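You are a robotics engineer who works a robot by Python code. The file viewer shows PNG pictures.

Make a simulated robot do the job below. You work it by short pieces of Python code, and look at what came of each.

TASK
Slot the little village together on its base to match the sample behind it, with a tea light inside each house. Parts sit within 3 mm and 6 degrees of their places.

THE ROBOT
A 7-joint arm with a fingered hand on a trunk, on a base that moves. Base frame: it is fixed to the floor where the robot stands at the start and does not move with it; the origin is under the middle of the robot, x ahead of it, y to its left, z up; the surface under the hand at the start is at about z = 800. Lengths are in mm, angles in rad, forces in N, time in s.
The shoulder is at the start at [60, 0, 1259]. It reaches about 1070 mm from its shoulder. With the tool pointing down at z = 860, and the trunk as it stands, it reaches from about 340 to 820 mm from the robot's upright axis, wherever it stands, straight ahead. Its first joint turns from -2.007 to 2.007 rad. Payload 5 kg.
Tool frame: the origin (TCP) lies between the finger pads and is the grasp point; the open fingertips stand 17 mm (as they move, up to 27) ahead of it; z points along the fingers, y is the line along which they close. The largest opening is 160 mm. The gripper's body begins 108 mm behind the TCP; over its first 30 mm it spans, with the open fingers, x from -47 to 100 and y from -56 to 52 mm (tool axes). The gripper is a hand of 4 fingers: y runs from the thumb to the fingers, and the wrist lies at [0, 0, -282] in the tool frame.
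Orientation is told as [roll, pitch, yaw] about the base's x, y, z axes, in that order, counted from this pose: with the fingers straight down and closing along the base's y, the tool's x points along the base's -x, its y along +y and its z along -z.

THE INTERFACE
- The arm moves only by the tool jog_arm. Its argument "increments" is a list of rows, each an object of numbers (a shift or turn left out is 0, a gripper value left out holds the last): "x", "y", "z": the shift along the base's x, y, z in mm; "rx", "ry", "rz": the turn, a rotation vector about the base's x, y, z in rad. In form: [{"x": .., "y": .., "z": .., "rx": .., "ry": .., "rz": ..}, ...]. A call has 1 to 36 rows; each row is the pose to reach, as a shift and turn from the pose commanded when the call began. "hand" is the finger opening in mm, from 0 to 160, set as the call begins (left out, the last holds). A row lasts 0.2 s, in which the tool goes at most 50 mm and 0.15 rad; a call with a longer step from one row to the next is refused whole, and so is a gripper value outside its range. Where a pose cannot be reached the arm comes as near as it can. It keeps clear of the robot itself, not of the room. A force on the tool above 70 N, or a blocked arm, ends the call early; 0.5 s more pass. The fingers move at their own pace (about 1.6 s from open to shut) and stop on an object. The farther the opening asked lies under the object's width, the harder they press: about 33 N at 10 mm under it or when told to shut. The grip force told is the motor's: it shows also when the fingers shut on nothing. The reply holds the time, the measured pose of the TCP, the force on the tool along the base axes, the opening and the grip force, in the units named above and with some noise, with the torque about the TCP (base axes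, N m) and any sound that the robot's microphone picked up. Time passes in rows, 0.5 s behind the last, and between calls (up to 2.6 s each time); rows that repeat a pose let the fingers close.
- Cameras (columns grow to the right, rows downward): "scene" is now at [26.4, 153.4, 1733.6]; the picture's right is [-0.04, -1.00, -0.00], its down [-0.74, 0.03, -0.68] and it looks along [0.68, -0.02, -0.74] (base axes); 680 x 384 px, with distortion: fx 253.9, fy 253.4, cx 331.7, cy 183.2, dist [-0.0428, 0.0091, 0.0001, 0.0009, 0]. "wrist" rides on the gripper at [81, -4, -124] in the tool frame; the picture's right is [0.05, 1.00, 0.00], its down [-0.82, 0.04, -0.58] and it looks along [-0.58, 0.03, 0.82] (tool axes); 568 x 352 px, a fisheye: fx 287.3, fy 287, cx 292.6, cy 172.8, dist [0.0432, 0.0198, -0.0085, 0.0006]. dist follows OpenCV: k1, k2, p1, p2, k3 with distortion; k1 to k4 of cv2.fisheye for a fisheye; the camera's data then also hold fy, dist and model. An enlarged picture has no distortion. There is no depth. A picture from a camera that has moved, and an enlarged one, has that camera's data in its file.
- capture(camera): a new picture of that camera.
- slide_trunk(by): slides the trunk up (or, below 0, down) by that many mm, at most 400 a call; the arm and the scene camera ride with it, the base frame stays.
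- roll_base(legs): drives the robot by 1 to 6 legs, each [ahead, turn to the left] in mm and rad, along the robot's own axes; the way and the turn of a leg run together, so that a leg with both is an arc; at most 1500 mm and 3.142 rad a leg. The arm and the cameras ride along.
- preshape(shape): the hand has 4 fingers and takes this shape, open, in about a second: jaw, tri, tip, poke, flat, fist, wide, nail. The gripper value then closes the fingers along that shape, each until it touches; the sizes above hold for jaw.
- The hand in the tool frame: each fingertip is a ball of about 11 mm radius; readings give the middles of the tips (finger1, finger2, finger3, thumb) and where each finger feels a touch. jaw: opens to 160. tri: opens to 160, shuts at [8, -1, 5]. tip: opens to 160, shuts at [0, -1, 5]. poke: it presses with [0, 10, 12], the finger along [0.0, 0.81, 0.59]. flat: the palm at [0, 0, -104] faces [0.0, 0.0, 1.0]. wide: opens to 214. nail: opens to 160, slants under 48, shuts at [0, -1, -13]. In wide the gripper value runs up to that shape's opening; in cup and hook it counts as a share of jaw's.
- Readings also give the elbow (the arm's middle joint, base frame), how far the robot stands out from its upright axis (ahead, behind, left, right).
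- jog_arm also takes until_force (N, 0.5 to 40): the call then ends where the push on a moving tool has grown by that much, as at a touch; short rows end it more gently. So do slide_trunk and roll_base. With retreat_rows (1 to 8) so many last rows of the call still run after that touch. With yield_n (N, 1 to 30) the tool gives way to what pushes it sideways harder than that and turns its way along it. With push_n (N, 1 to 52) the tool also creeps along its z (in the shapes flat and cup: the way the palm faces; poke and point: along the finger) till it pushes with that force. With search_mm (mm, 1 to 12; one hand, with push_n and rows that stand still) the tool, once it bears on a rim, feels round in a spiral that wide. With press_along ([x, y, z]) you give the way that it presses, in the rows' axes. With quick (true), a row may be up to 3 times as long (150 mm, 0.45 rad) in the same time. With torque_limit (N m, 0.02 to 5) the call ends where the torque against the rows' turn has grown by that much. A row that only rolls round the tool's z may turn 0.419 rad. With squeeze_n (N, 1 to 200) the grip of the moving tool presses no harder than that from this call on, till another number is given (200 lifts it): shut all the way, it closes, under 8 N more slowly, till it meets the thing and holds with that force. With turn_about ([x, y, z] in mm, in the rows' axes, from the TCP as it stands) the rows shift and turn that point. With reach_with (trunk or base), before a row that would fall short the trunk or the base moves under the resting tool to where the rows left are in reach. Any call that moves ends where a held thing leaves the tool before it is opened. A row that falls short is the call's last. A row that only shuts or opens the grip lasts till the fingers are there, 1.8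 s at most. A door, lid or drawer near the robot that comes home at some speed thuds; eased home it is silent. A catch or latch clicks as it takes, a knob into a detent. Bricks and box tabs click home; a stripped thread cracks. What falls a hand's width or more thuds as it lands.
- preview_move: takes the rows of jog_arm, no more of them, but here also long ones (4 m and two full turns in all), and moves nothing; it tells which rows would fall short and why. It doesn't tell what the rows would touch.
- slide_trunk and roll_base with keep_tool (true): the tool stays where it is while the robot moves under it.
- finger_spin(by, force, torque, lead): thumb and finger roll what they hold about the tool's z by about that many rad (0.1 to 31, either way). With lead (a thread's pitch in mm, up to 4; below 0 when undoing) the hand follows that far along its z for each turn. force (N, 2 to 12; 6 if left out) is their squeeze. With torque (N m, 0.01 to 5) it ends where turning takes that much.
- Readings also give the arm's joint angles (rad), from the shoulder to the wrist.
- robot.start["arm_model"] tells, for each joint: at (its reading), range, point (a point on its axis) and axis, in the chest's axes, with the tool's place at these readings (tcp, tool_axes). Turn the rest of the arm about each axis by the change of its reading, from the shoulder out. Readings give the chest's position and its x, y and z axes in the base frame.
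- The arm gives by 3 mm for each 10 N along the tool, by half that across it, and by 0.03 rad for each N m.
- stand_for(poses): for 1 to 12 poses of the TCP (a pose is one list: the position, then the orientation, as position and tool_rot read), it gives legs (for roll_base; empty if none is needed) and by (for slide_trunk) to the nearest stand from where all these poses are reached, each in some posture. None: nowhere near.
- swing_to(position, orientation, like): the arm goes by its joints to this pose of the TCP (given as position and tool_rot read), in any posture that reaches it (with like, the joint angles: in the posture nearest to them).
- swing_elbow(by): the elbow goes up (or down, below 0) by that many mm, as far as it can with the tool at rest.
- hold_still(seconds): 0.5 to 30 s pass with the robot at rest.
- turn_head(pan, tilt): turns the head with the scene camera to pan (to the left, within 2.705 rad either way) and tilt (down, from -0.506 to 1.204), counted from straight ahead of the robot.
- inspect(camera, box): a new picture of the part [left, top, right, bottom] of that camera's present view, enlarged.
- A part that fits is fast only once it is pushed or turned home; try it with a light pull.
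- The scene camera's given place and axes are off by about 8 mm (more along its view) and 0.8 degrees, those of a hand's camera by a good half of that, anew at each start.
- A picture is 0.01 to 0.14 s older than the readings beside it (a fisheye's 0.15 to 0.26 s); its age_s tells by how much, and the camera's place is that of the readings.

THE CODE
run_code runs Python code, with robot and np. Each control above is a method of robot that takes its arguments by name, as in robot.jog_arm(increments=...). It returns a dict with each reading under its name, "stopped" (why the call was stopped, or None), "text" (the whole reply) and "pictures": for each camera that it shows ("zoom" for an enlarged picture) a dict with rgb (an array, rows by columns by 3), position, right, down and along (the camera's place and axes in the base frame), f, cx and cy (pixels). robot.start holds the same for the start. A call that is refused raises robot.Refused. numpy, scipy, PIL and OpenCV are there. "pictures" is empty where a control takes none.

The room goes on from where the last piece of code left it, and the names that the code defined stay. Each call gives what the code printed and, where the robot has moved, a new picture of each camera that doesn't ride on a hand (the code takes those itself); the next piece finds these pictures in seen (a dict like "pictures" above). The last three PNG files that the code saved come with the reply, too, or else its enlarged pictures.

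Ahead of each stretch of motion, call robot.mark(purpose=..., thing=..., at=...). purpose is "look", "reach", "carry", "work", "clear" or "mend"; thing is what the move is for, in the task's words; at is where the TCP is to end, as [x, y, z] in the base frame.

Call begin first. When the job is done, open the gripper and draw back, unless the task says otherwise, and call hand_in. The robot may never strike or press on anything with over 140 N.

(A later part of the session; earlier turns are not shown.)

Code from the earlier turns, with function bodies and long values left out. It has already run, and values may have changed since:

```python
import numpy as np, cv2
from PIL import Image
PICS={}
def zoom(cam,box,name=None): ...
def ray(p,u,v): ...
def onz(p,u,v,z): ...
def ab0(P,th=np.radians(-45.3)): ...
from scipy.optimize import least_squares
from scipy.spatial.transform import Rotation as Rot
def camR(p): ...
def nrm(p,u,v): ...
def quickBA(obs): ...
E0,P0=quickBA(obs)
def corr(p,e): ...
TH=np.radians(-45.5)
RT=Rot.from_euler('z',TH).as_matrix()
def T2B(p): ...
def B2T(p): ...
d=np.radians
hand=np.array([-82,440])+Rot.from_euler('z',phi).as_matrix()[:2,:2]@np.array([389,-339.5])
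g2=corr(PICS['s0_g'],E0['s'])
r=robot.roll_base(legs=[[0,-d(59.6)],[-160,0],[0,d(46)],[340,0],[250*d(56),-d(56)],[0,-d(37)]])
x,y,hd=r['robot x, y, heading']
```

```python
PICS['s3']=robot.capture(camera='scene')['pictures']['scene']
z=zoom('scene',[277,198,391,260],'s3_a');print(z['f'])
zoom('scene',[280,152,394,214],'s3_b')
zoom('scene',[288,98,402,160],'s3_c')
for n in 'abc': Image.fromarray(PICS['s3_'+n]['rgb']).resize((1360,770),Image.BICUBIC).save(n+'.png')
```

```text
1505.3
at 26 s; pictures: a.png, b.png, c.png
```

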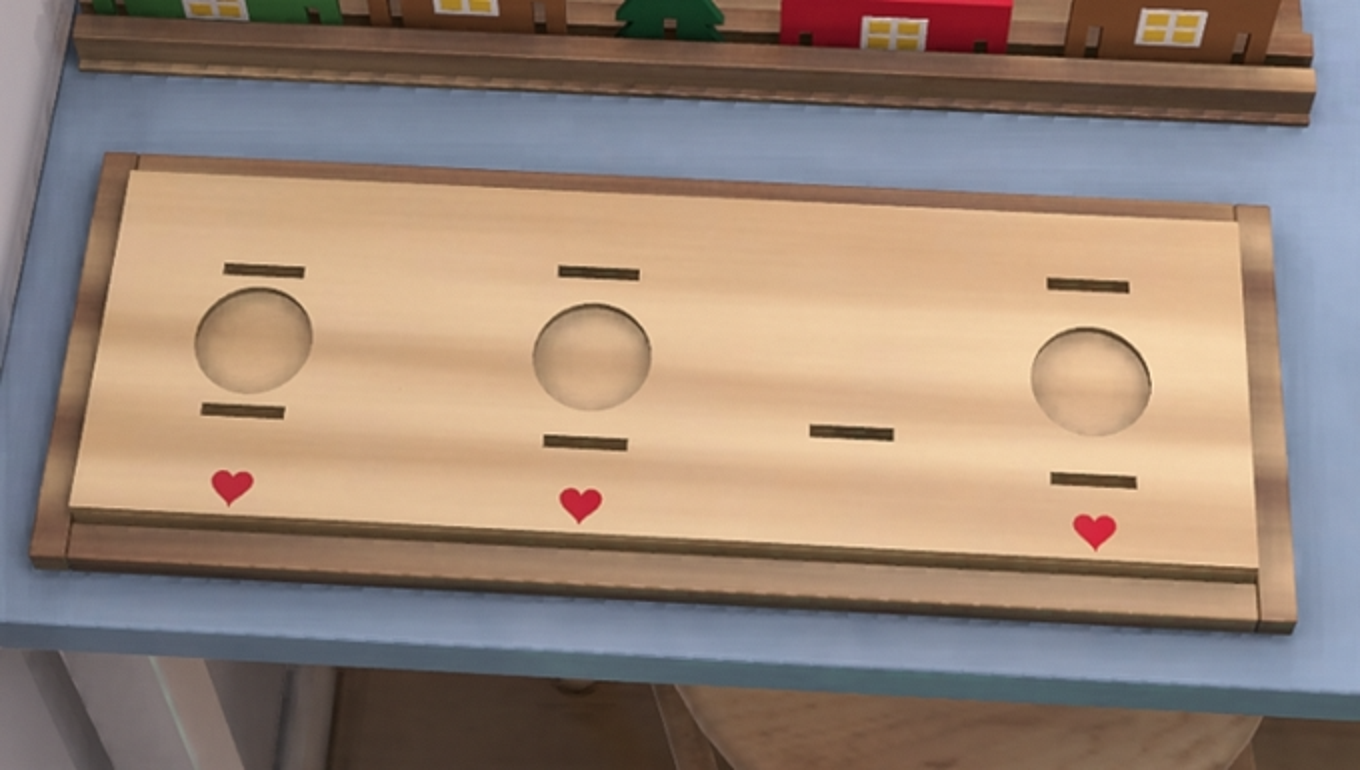

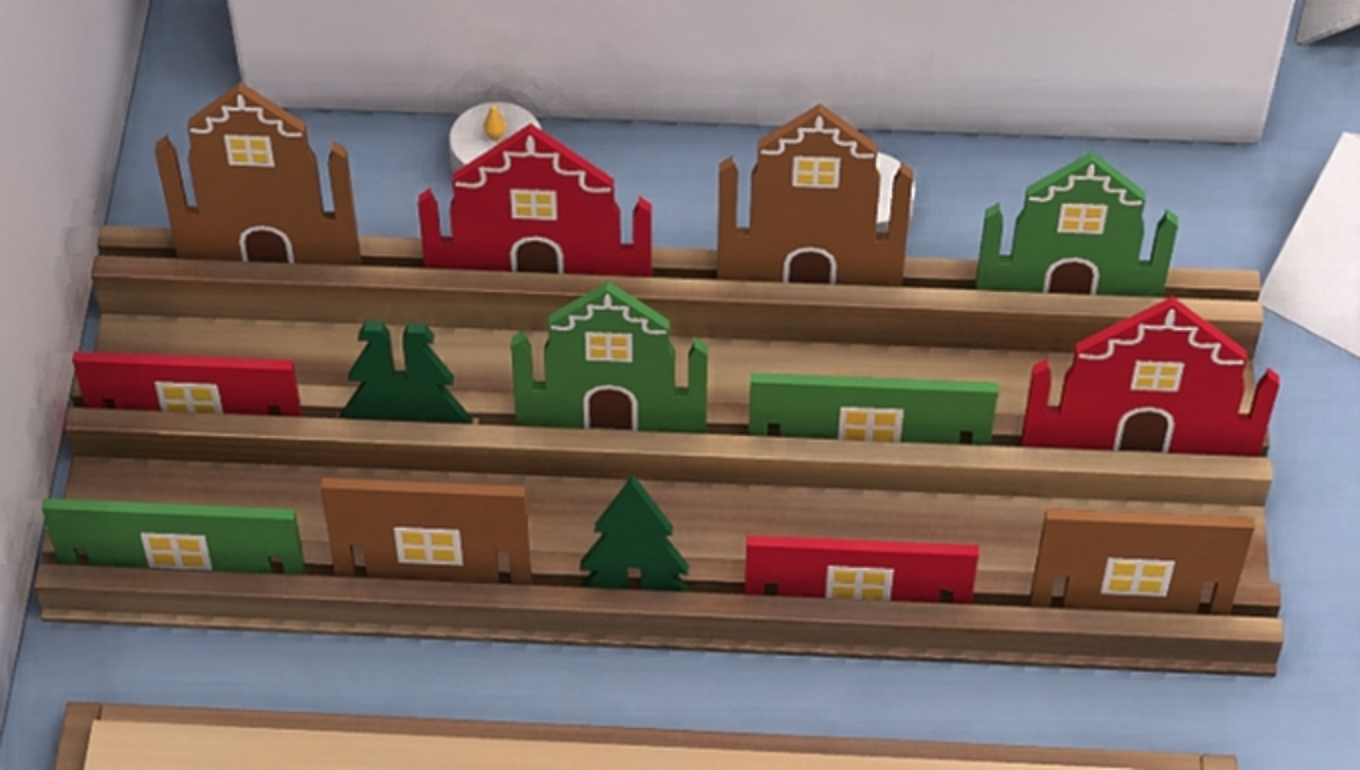

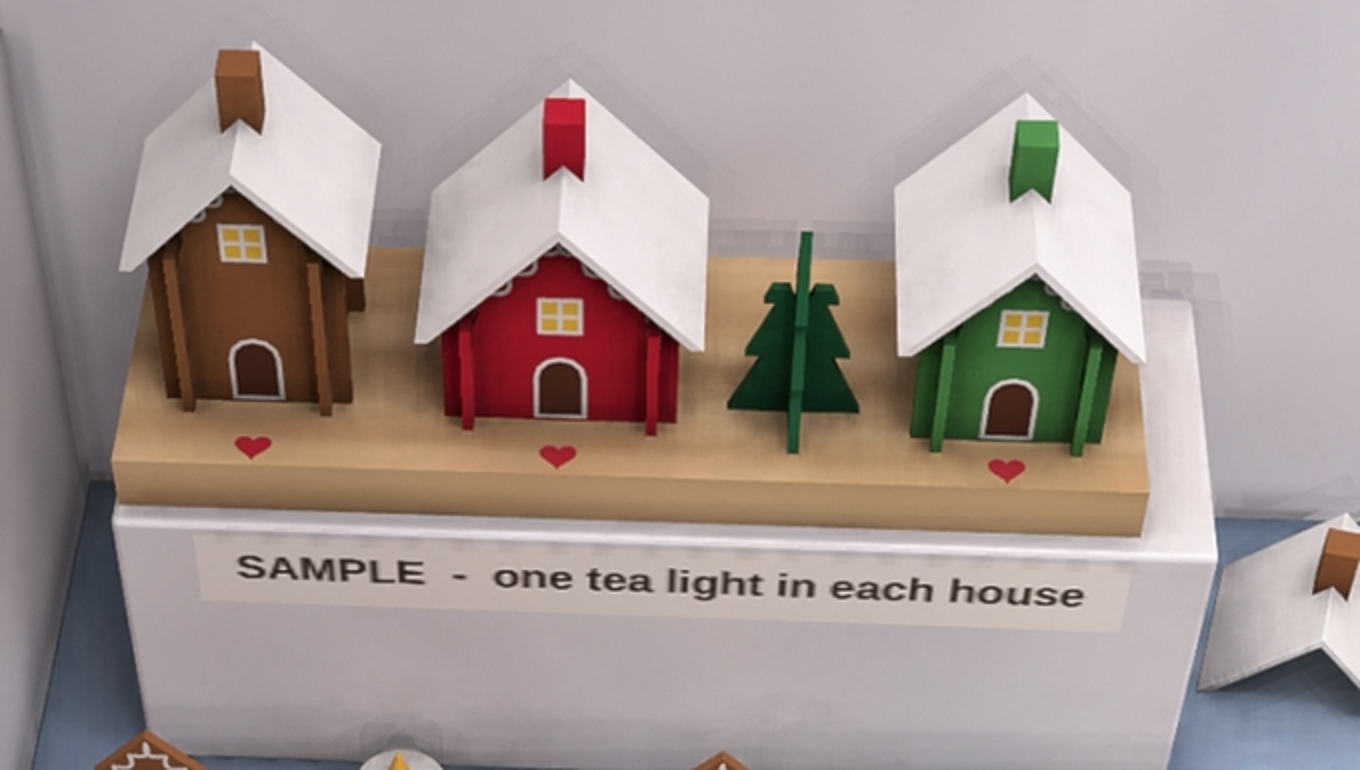

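```python
zoom('scene',[350,135,464,199],'s3_d');zoom('scene',[350,190,464,254],'s3_e')
zoom('scene',[375,135,435,250],'s3_f')
for n in 'de': Image.fromarray(PICS['s3_'+n]['rgb']).resize((1360,770),Image.BICUBIC).save(n+'.png')
AM=robot.start['arm_model']
Q0=np.array(AM['at']);QR=np.array(AM['range']);JP=np.array(AM['point']);JA=np.array(AM['axis']);JA/=np.linalg.norm(JA,axis=1)[:,None]
def FK(q):
    R=np.eye(3);t=np.zeros(3);pts=[]
    for i in range(7):
        pts.append(R@JP[i]+t)
        Ri=Rot.from_rotvec(JA[i]*(q[i]-Q0[i])).as_matrix()
        t=t+R@(JP[i]-Ri@JP[i]);R=R@Ri
    return R@np.array(AM['tcp'])+t,R@np.array(AM['tool_axes']).T,np.array(pts)
print(np.linalg.norm(JP[3]-JP[1]),np.linalg.norm(JP[5]-JP[3]))
R0=np.diag([-1.,1,-1])
def toolR(rot): return Rot.from_euler('xyz',rot).as_matrix()@R0
LAST=r
def IK(pT,RTool,q0,chestz=None,w=0.3):
    C=np.array(LAST['chest axes']).T;c=np.array(LAST['chest position'],float)
    if chestz:c[2]=chestz
    p=C.T@(T2B(pT)-c);Rr=C.T@RT@RTool
    def f(q):
        t,R,_=FK(q);return np.r_[(t-p),200*Rot.from_matrix(R@Rr.T).as_rotvec(),w*q[2]*3]
    s=least_squares(f,np.clip(q0,QR[:,0]+1e-3,QR[:,1]-1e-3),bounds=(QR[:,0],QR[:,1]))
    pts=np.array([B2T(C@x+c) for x in FK(s.x)[2]])
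    return s.x,np.linalg.norm(s.fun[:6]),pts
def Rtab(yaw,tilt=0,roll=0):
    # yaw about z in table frame (deg); tilt about tool y (+: wrist goes toward tool +x, the camera side); roll about tool x
    return Rot.from_euler('z',yaw,degrees=True).as_matrix()@R0@Rot.from_euler('y',-tilt,degrees=True).as_matrix()@Rot.from_euler('x',roll,degrees=True).as_matrix()
np.set_printoptions(precision=2,suppress=True,linewidth=170)
for cz in (1259,1100):
  for pT in ([340,737,880],[340,470,880],[590,750,890],[460,450,850],[620,680,820],[775,280,860]):
    for yaw in (90,0,-90,-180):
        q0=np.array([0,0.5,0,1.9,0,0.7,-1.6-np.radians(yaw)+0.3])
        q,e,pts=IK(pT,Rtab(yaw),q0,cz)
        print(cz,pT,yaw,q,round(e,1),pts[3].round())
```

```text
388.9012471052259 395.13049743091204
1259 [340, 737, 880] 90 [-0.51  0.76  0.    1.99 -0.11  0.45 -2.58] 0.0 [ 195.  622. 1511.]
1259 [340, 737, 880] 0 [-0.51  0.76  0.    1.99 -0.11  0.45 -1.01] 0.0 [ 195.  622. 1511.]
1259 [340, 737, 880] -90 [-0.51  0.76  0.    1.99 -0.11  0.45  0.56] 0.0 [ 195.  622. 1511.]
1259 [340, 737, 880] -180 [-0.51  0.76  0.    1.99 -0.11  0.45  2.13] 0.0 [ 195.  622. 1511.]
1259 [340, 470, 880] 90 [ 0.11  0.66  0.03  2.3  -0.17  0.21 -3.  ] 0.0 [ 230.  453. 1541.]
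1259 [340, 470, 880] 0 [ 0.07  0.66  0.    2.3  -0.05  0.21 -1.54] 0.0 [ 229.  461. 1541.]
1259 [340, 470, 880] -90 [ 0.08  0.66 -0.    2.3  -0.05  0.21  0.03] 0.0 [ 229.  460. 1541.]
1259 [340, 470, 880] -180 [ 0.08  0.66 -0.    2.3  -0.05  0.21  1.6 ] 0.0 [ 229.  460. 1541.]
1259 [590, 750, 890] 90 [-0.3   1.14  0.    1.1  -0.28  1.05 -2.96] 0.0 [ 292.  602. 1385.]
1259 [590, 750, 890] 0 [-0.3   1.14  0.    1.1  -0.28  1.05 -1.39] 0.0 [ 292.  602. 1385.]
1259 [590, 750, 890] -90 [-0.3   1.14  0.    1.1  -0.28  1.05  0.18] 0.0 [ 292.  602. 1385.]
1259 [590, 750, 890] -180 [-0.3   1.14  0.    1.1  -0.28  1.05  1.75] 0.0 [ 292.  602. 1385.]
1259 [460, 450, 850] 90 [ 0.25  0.86  0.13  1.91 -0.39  0.45 -3.  ] 0.0 [ 280.  415. 1482.]
1259 [460, 450, 850] 0 [ 0.14  0.85 -0.    1.91 -0.11  0.43 -1.66] 0.0 [ 280.  446. 1483.]
1259 [460, 450, 850] -90 [ 0.14  0.85 -0.    1.91 -0.11  0.43 -0.08] 0.0 [ 280.  445. 1483.]
1259 [460, 450, 850] -180 [ 0.14  0.85 -0.    1.91 -0.11  0.43  1.49] 0.0 [ 280.  446. 1483.]
1259 [620, 680, 820] 90 [-0.15  1.27  0.08  1.03 -0.36  0.98 -3.  ] 0.0 [ 324.  559. 1334.]
1259 [620, 680, 820] 0 [-0.19  1.27  0.    1.03 -0.26  0.98 -1.48] 0.0 [ 320.  570. 1334.]
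1259 [620, 680, 820] -90 [-0.19  1.27  0.    1.03 -0.26  0.98  0.09] 0.0 [ 320.  570. 1335.]
1259 [620, 680, 820] -180 [-0.19  1.27  0.    1.03 -0.26  0.98  1.66] 0.0 [ 320.  570. 1335.]
1259 [775, 280, 860] 90 [ 0.66  1.48  0.93  0.86 -1.57  1.13 -3.  ] 64.9 [ 317.  278. 1269.]
1259 [775, 280, 860] 0 [ 0.35  1.62 -0.01  0.2  -0.39  1.42 -2.17] 30.6 [ 340.  364. 1201.]
1259 [775, 280, 860] -90 [ 0.34  1.62 -0.15  0.2  -0.24  1.42 -0.61] 30.6 [ 340.  364. 1201.]
1259 [775, 280, 860] -180 [ 0.34  1.62 -0.15  0.2  -0.25  1.42  0.96] 30.5 [ 340.  364. 1201.]
1100 [340, 737, 880] 90 [-0.51  0.43  0.    2.01 -0.21  0.82 -2.69] 0.0 [ 117.  560. 1435.]
1100 [340, 737, 880] 0 [-0.51  0.43  0.    2.01 -0.21  0.82 -1.11] 0.0 [ 117.  560. 1435.]
1100 [340, 737, 880] -90 [-0.51  0.43  0.    2.01 -0.21  0.82  0.46] 0.0 [ 117.  560. 1435.]
1100 [340, 737, 880] -180 [-0.51  0.43  0.    2.01 -0.21  0.82  2.03] 0.0 [ 117.  560. 1436.]
1100 [340, 470, 880] 90 [ 0.6   0.27  0.56  2.32 -0.44  0.7  -3.  ] 0.0 [  95.  399. 1464.]
1100 [340, 470, 880] 0 [ 0.07  0.23  0.    2.32 -0.18  0.68 -1.66] 0.0 [  90.  449. 1467.]
1100 [340, 470, 880] -90 [ 0.08  0.23 -0.    2.32 -0.18  0.68 -0.09] 0.0 [  90.  449. 1467.]
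1100 [340, 470, 880] -180 [ 0.08  0.23 -0.    2.32 -0.18  0.68  1.48] 0.0 [  90.  449. 1467.]
1100 [590, 750, 890] 90 [-0.24  0.91  0.11  1.11 -0.47  1.33 -3.  ] 0.0 [ 264.  571. 1306.]
1100 [590, 750, 890] 0 [-0.3   0.91  0.    1.11 -0.37  1.32 -1.48] 0.0 [ 257.  584. 1306.]
1100 [590, 750, 890] -90 [-0.3   0.91  0.    1.11 -0.37  1.32  0.09] 0.0 [ 257.  584. 1307.]
1100 [590, 750, 890] -180 [-0.3   0.91  0.    1.11 -0.37  1.32  1.66] 0.0 [ 257.  584. 1307.]
1100 [460, 450, 850] 90 [ 0.54  0.57  0.49  1.96 -0.61  0.82 -3.  ] 0.0 [ 190.  367. 1408.]
1100 [460, 450, 850] 0 [ 0.14  0.51  0.    1.96 -0.2   0.77 -1.75] 0.0 [ 187.  443. 1417.]
1100 [460, 450, 850] -90 [ 0.14  0.51 -0.    1.96 -0.2   0.77 -0.18] 0.0 [ 187.  443. 1417.]
1100 [460, 450, 850] -180 [ 0.14  0.51 -0.    1.96 -0.2   0.77  1.4 ] 0.0 [ 187.  443. 1417.]
1100 [620, 680, 820] 90 [-0.07  1.01  0.22  1.13 -0.55  1.2  -3.  ] 0.0 [ 299.  527. 1274.]
1100 [620, 680, 820] 0 [-0.19  1.    0.    1.13 -0.33  1.19 -1.54] 0.0 [ 288.  557. 1277.]
1100 [620, 680, 820] -90 [-0.19  1.    0.    1.13 -0.33  1.19  0.03] 0.0 [ 288.  557. 1277.]
1100 [620, 680, 820] -180 [-0.19  1.    0.    1.13 -0.33  1.19  1.6 ] 0.0 [ 287.  557. 1277.]
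1100 [775, 280, 860] 90 [ 0.74  1.26  1.03  1.   -1.57  1.29 -3.  ] 73.6 [ 294.  261. 1200.]
1100 [775, 280, 860] 0 [ 0.34  1.42 -0.15  0.2  -0.37  1.7  -2.29] 26.0 [ 344.  364. 1120.]
1100 [775, 280, 860] -90 [ 0.35  1.42 -0.03  0.2  -0.49  1.7  -0.71] 26.0 [ 344.  364. 1120.]
1100 [775, 280, 860] -180 [ 0.34  1.42 -0.15  0.2  -0.36  1.7   0.85] 25.9 [ 344.  364. 1120.]
at 26 s; pictures: s3_f.png, d.png, e.png
```

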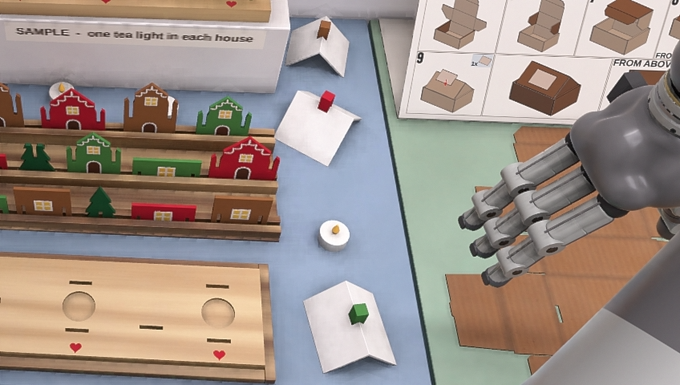

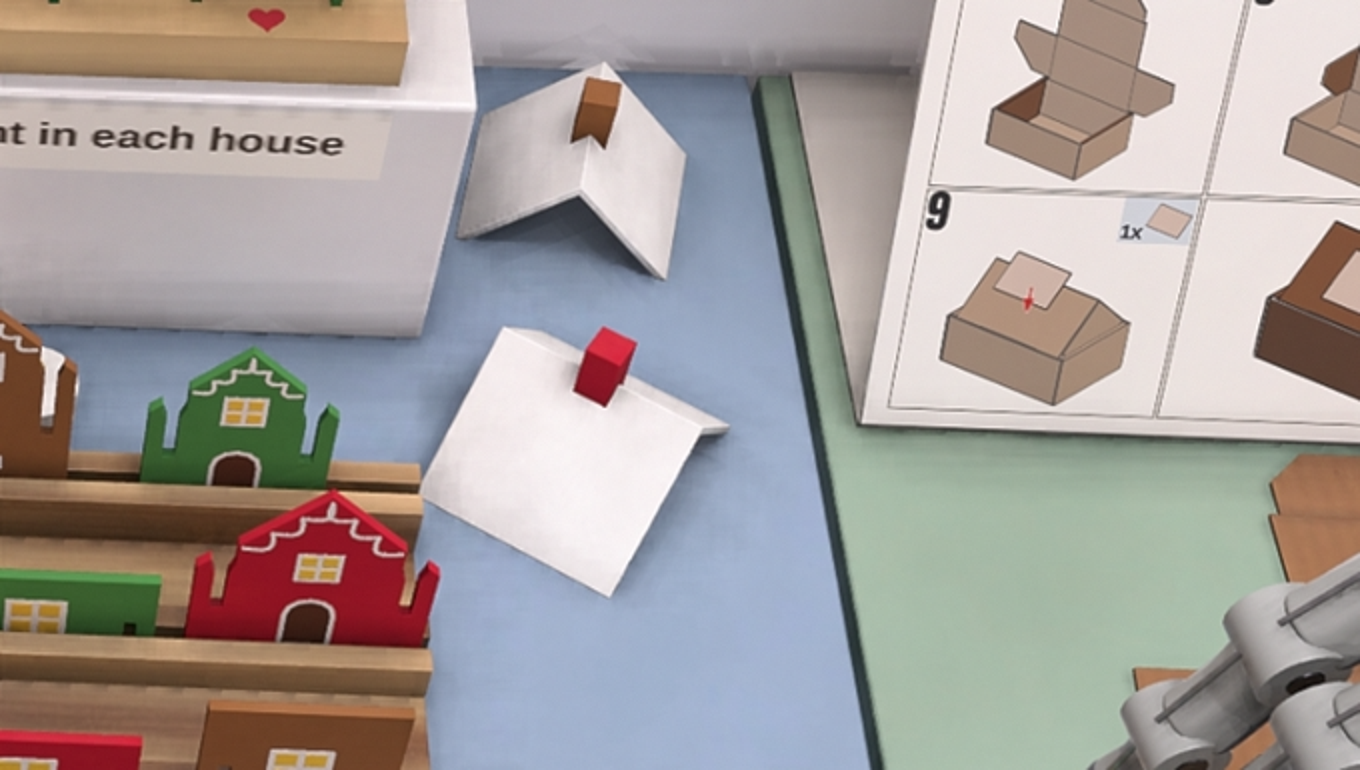

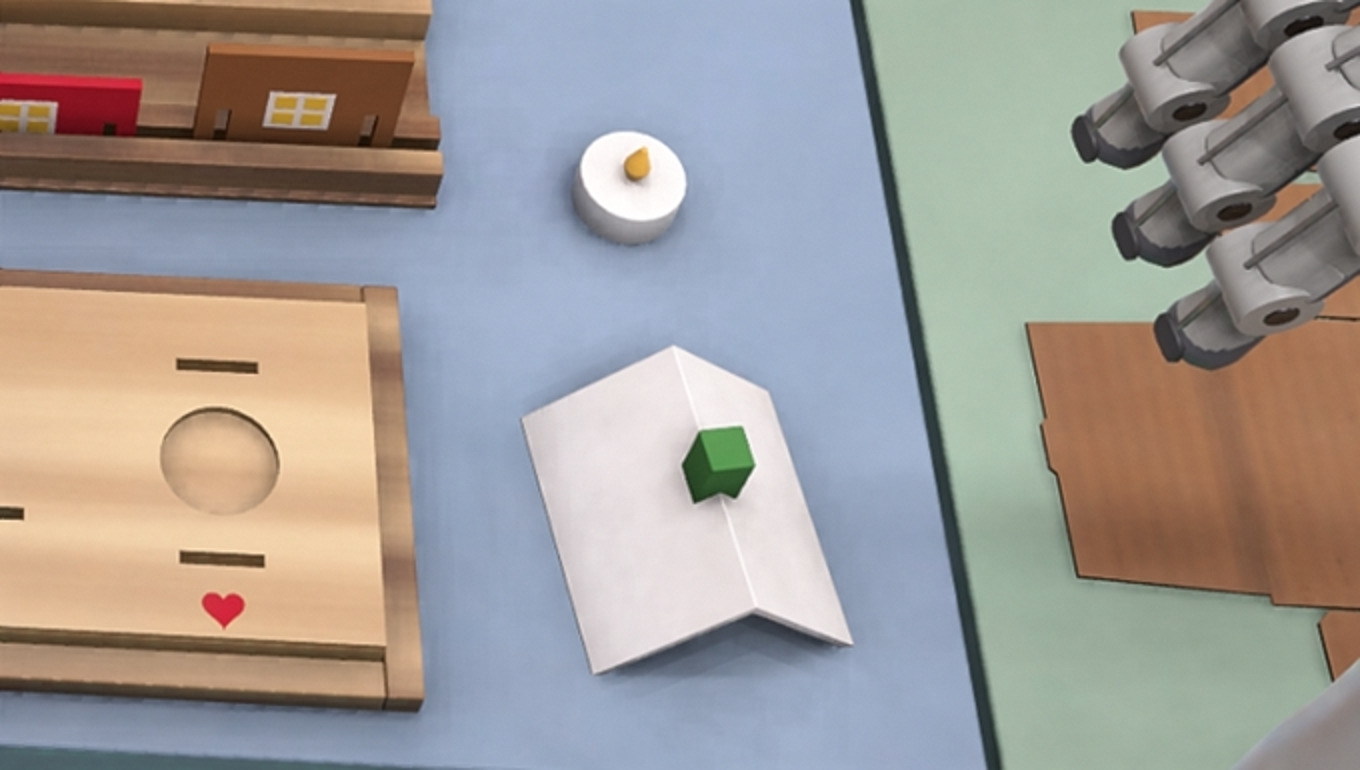

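```python
PICS['w1']=robot.capture(camera='wrist')['pictures']['wrist']
zoom('wrist',[380,60,568,300],'w1_a')
robot.mark(purpose='reach',thing='first tea light',at=r['position'])
r=robot.slide_trunk(by=-180,keep_tool=True);print(r['text'])
r=robot.preshape(shape='tip');print(r['text']);LAST=r
zoom('scene',[420,110,570,230],'s4_hand')
PICS['w2']=robot.capture(camera='wrist')['pictures']['wrist'];Image.fromarray(PICS['w2']['rgb']).save('w.png')
```

```text
time_s: 28.9
position: [349.9, -132.0, 1020.6]
tool_rot: [-0.002, 0.001, -0.635]
ft_force: [-0.7, -0.5, 0.3]
wrist_torque: [0.01, 0.01, -0.03]
width: 159.9
grasp_force: 0.1
shape: jaw
fingertips: [[30.0, 89.7, 6.0], [0.2, 90.2, 7.3], [-29.9, 90.3, 6.4], [-0.4, -91.6, 4.6]]
joint angles: [1.051, 0.18, 0.279, 1.887, -0.41, 1.272, -2.674]
elbow: [282.6, 226.8, 1451.3]
trunk travel left (down, up): [-688.0, 302.0]
robot x, y, heading: [236.4, 367.1, -0.635]
stands out: [454.0, 302.0, 345.0, 446.0]
chest position: [236.5, 369.9, 1079.0]
chest axes: [[0.8057, -0.5923, 0.0], [0.5923, 0.8057, 0.0], [0.0, 0.0, 1.0]]
head pan, tilt: [-0.101, 0.951]
stops so far: 2
time_s: 29.8
position: [350.1, -133.7, 1020.6]
tool_rot: [0.0, 0.001, -0.635]
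ft_force: [-0.3, -0.6, -0.4]
wrist_torque: [0.03, 0.07, 0.0]
width: 159.9
grasp_force: 0.1
shape: tip
fingertips: [[30.2, 123.3, -13.6], [0.2, 90.2, 7.3], [-30.2, 124.0, -14.0], [-0.2, -92.5, 3.7]]
joint angles: [1.051, 0.182, 0.279, 1.887, -0.41, 1.271, -2.674]
elbow: [285.2, 223.6, 1455.5]
trunk travel left (down, up): [-688.0, 302.0]
robot x, y, heading: [236.4, 367.1, -0.635]
stands out: [454.0, 302.0, 345.0, 447.0]
chest position: [236.5, 369.9, 1079.1]
chest axes: [[0.8057, -0.5923, 0.0], [0.5923, 0.8057, 0.0001], [0.0, -0.0001, 1.0]]
head pan, tilt: [-0.101, 0.951]
stops so far: 2
at 30 s; pictures: scene, w1_a.png, s4_hand.png, w.png
```

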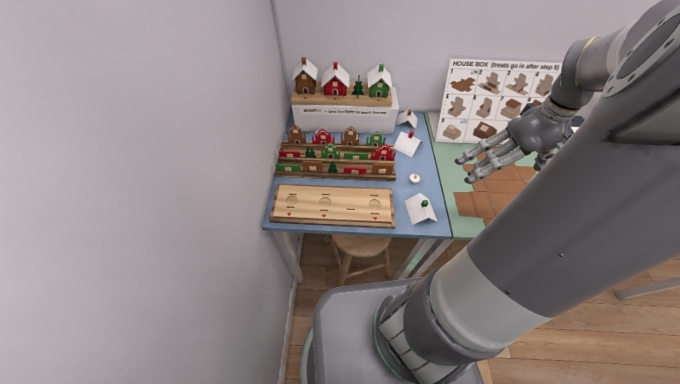

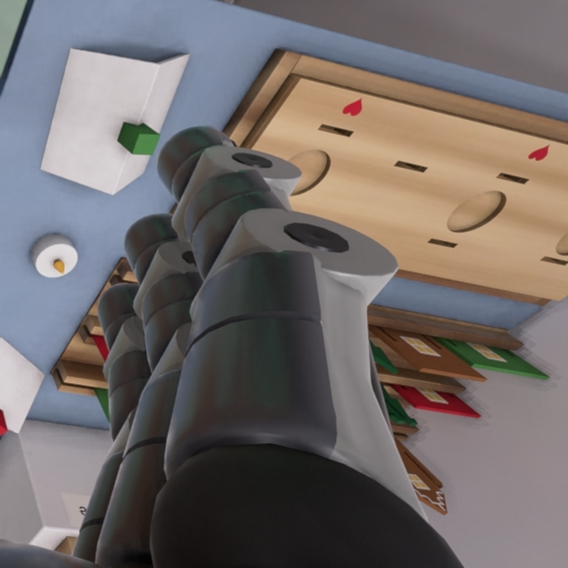

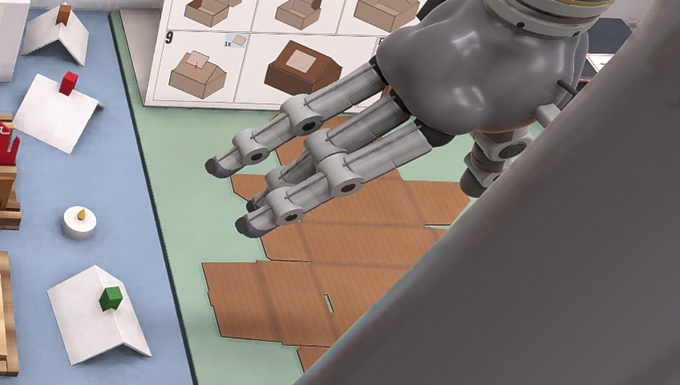

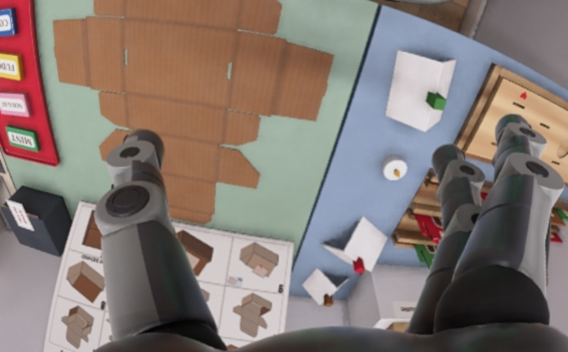

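```python
PICS['s4']=robot.capture(camera='scene')['pictures']['scene']
def big(n,out=None,k=2):
    im=PICS[n]['rgb'];Image.fromarray(im).resize((im.shape[1]*k,im.shape[0]*k),Image.BICUBIC).save((out or n)+'.png')
zoom('scene',[262,173,376,237],'s4_a');zoom('scene',[335,173,449,237],'s4_a2')
zoom('scene',[268,120,382,184],'s4_b');zoom('scene',[325,122,439,186],'s4_b2')
zoom('scene',[285,50,399,114],'s4_c');zoom('scene',[345,98,459,162],'s4_d')
zoom('wrist',[370,30,568,180],'w2_a');zoom('wrist',[290,180,430,320],'w2_b')
big('s4_a');big('s4_b');big('s4_b2')
```

```text
at 30 s; pictures: s4_a.png, s4_b.png, s4_b2.png
```

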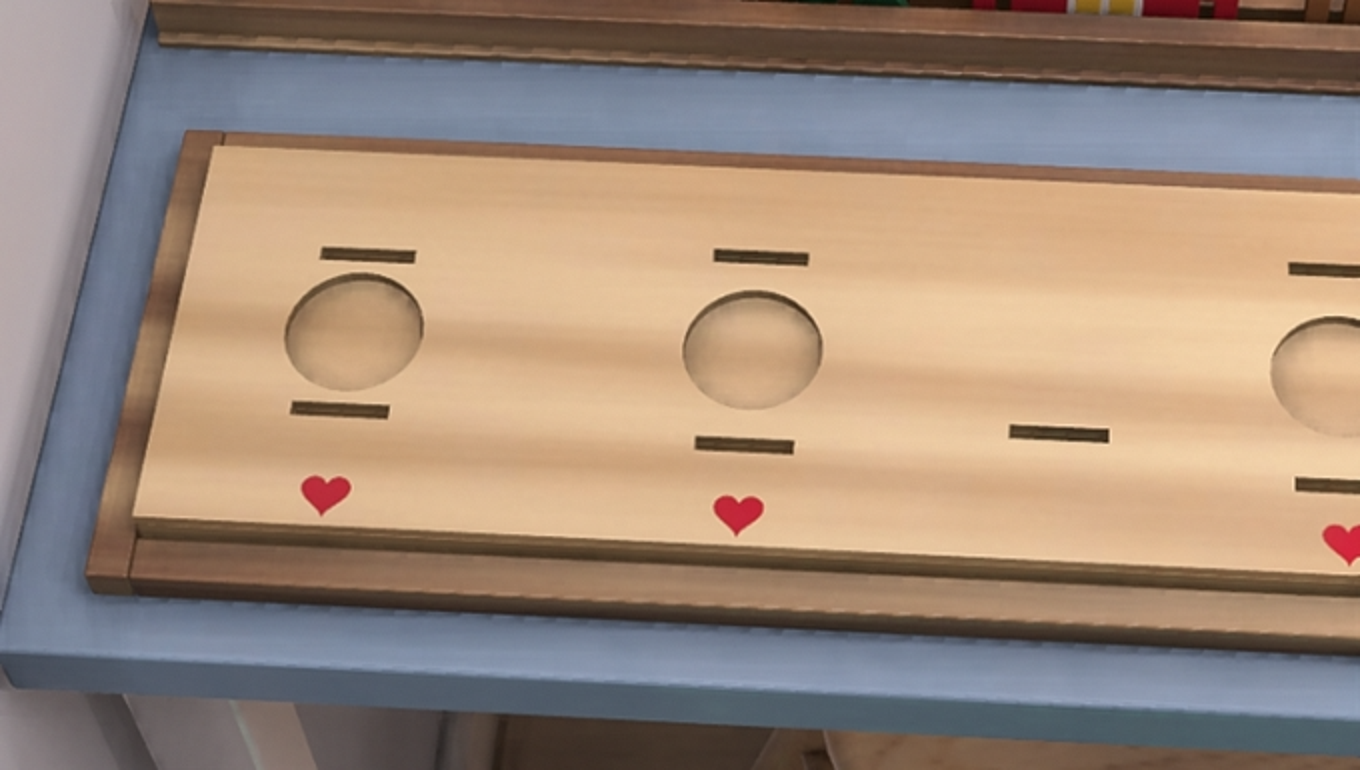

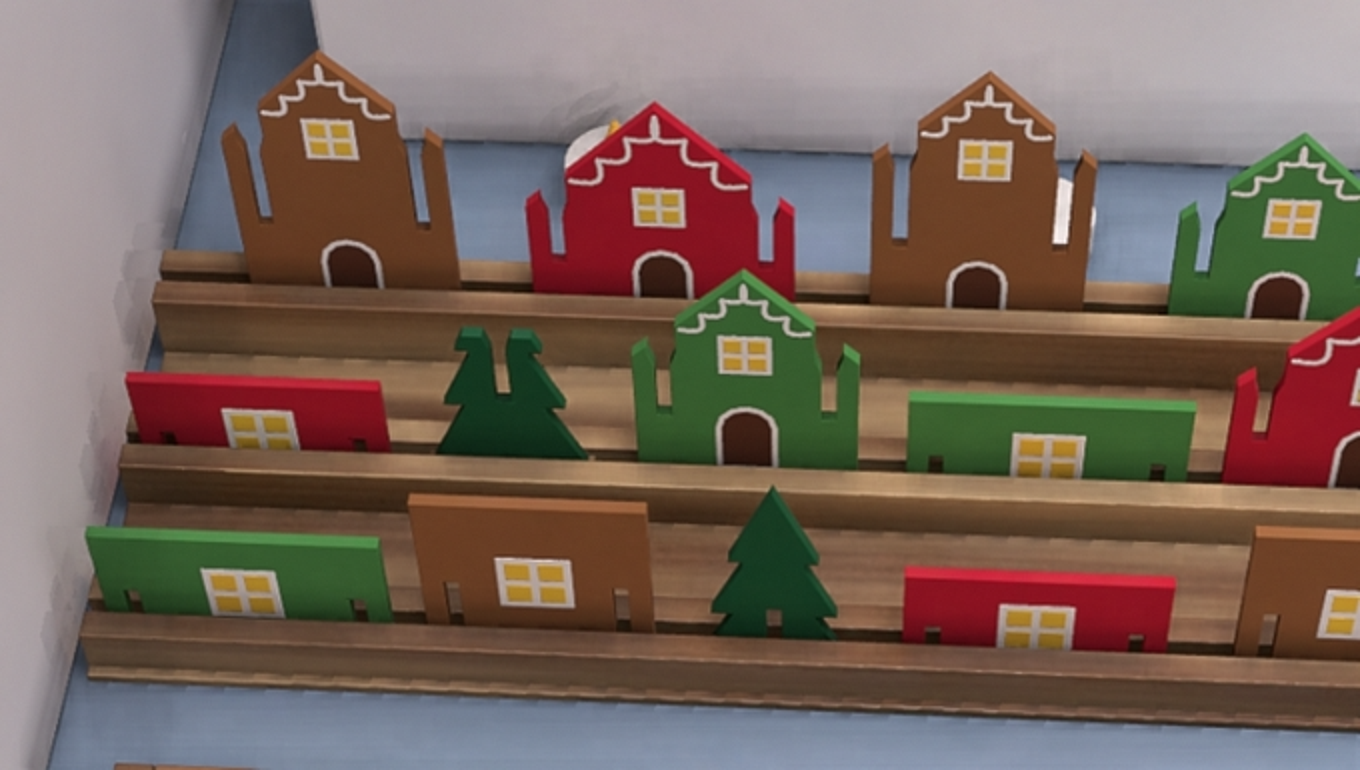

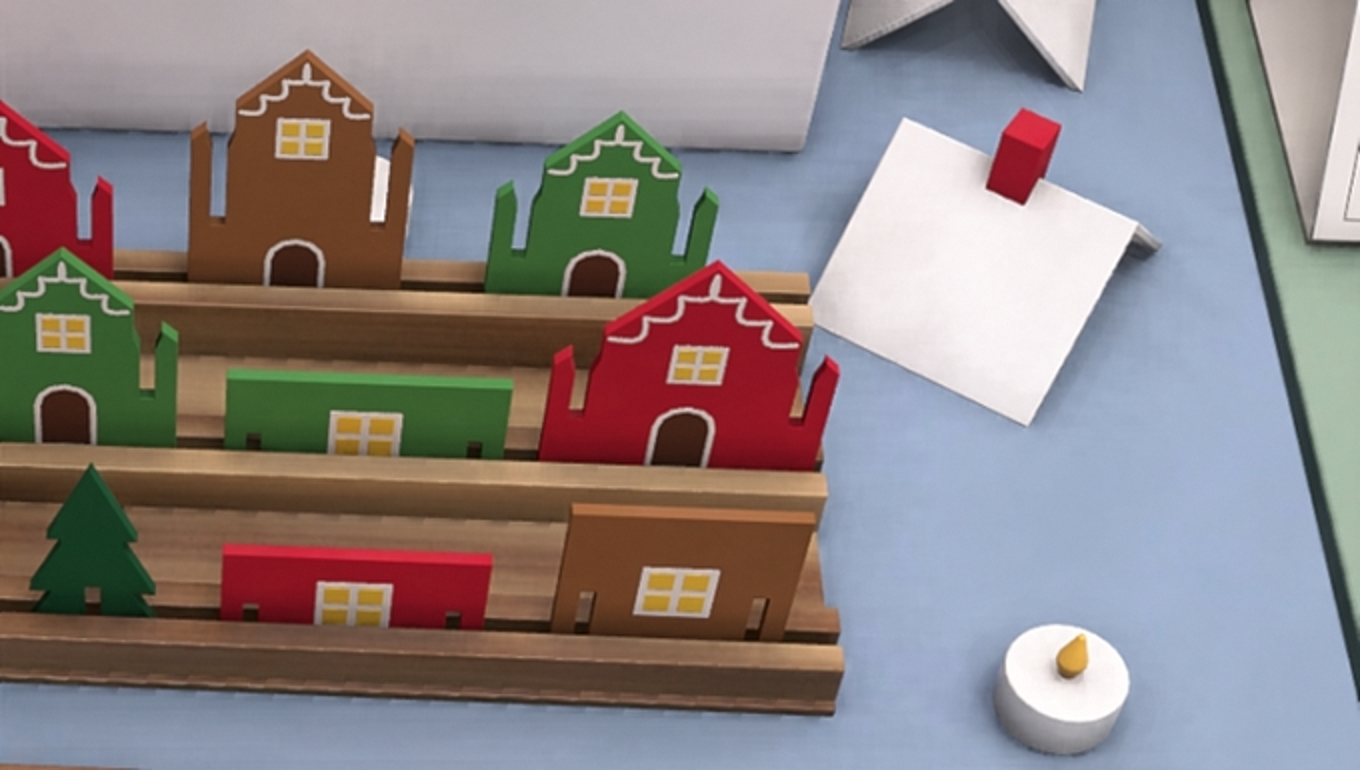

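```python
big('s4_a2');big('s4_c');big('s4_d')
```

```text
at 30 s; pictures: s4_a2.png, s4_c.png, s4_d.png
```

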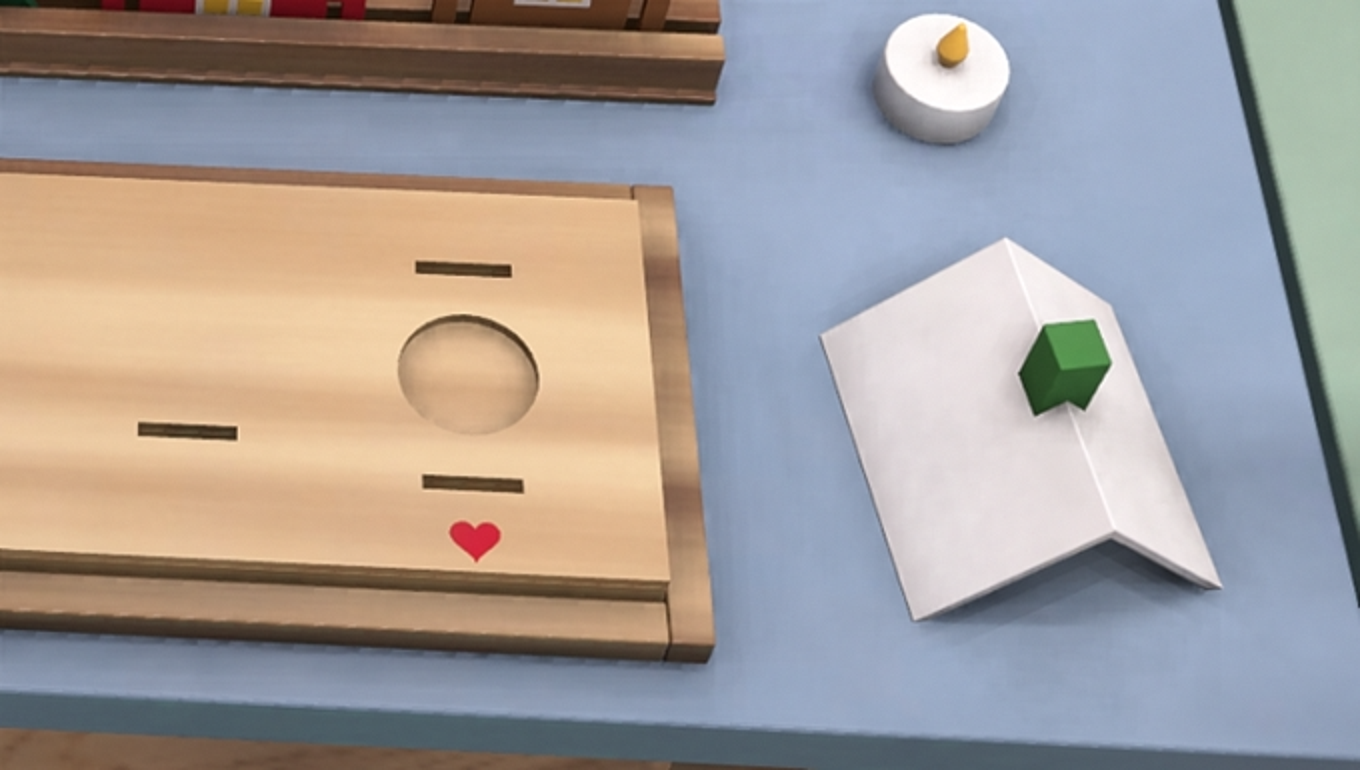

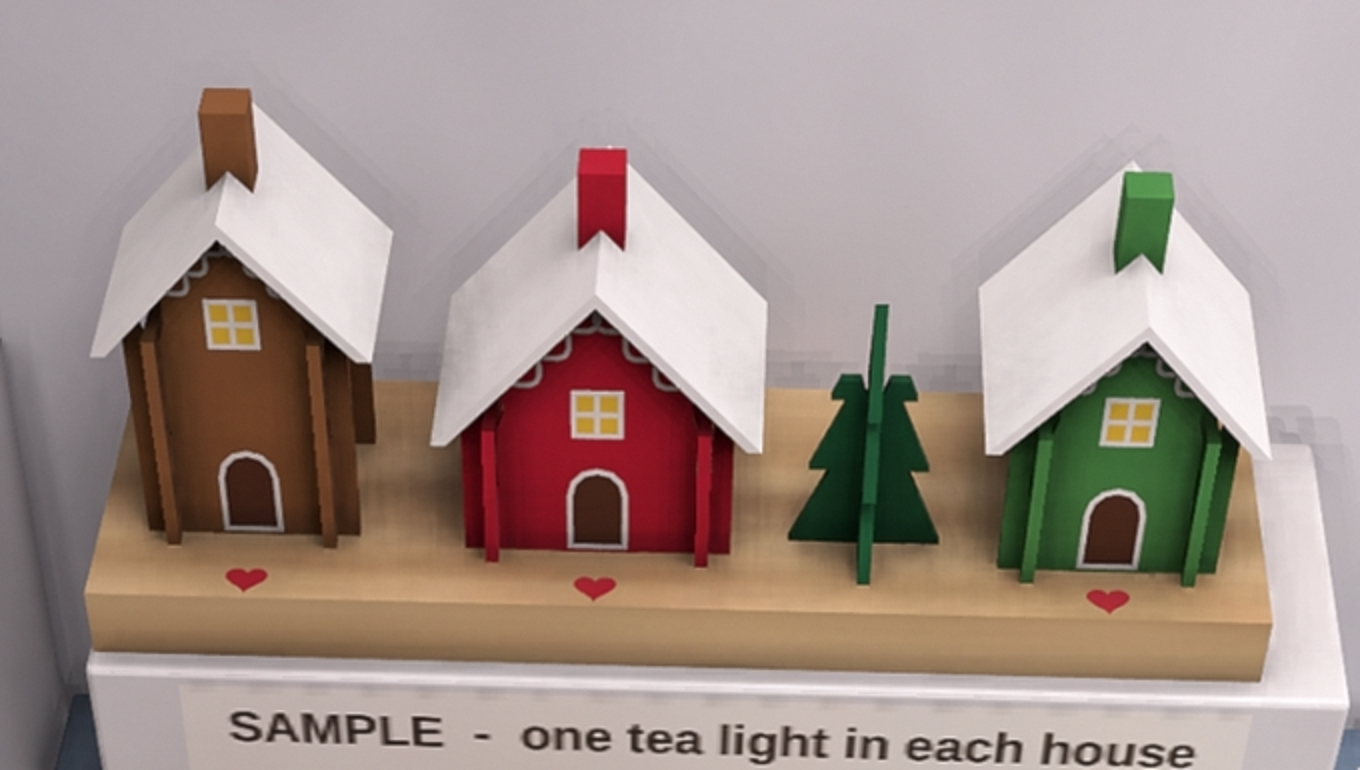

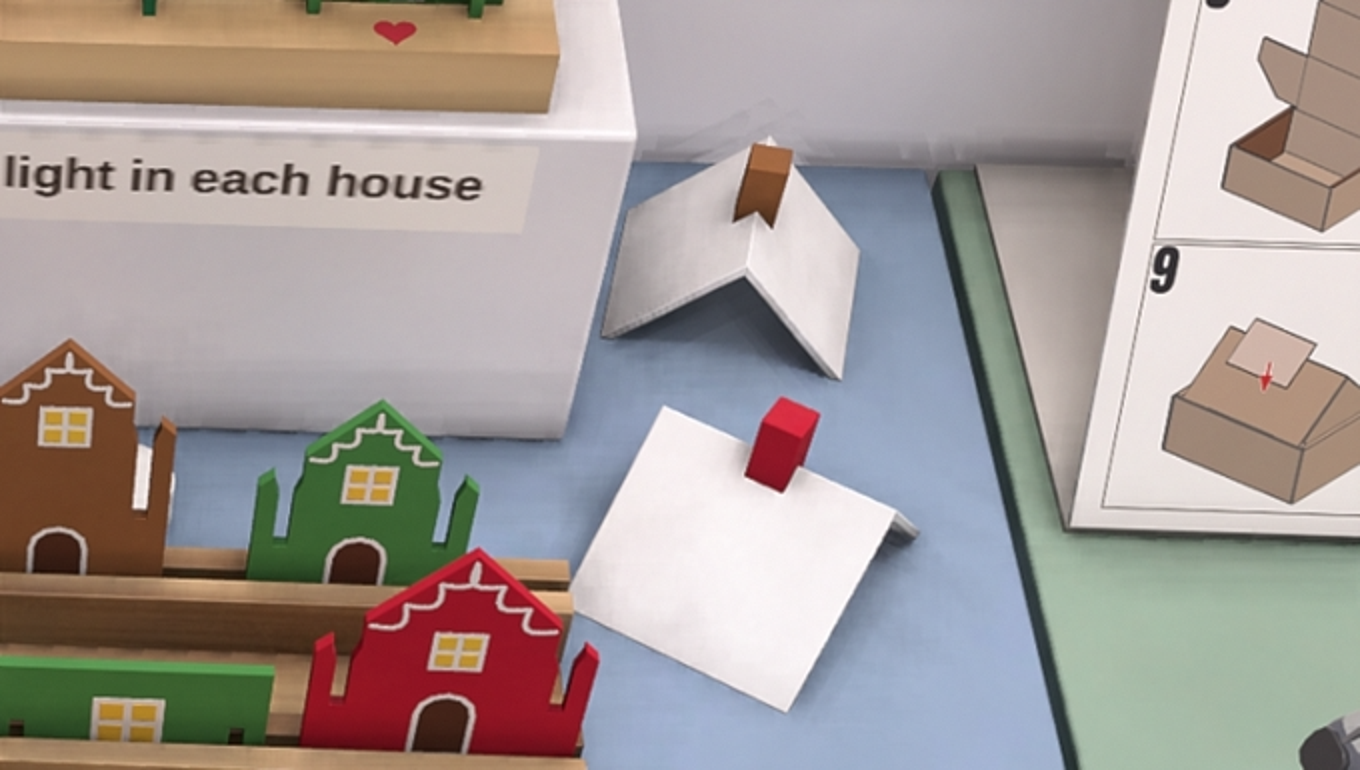

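```python
big('w2_a');big('w2_b');big('w1_a')
```

```text
at 30 s; pictures: w2_a.png, w2_b.png, w1_a.png
```

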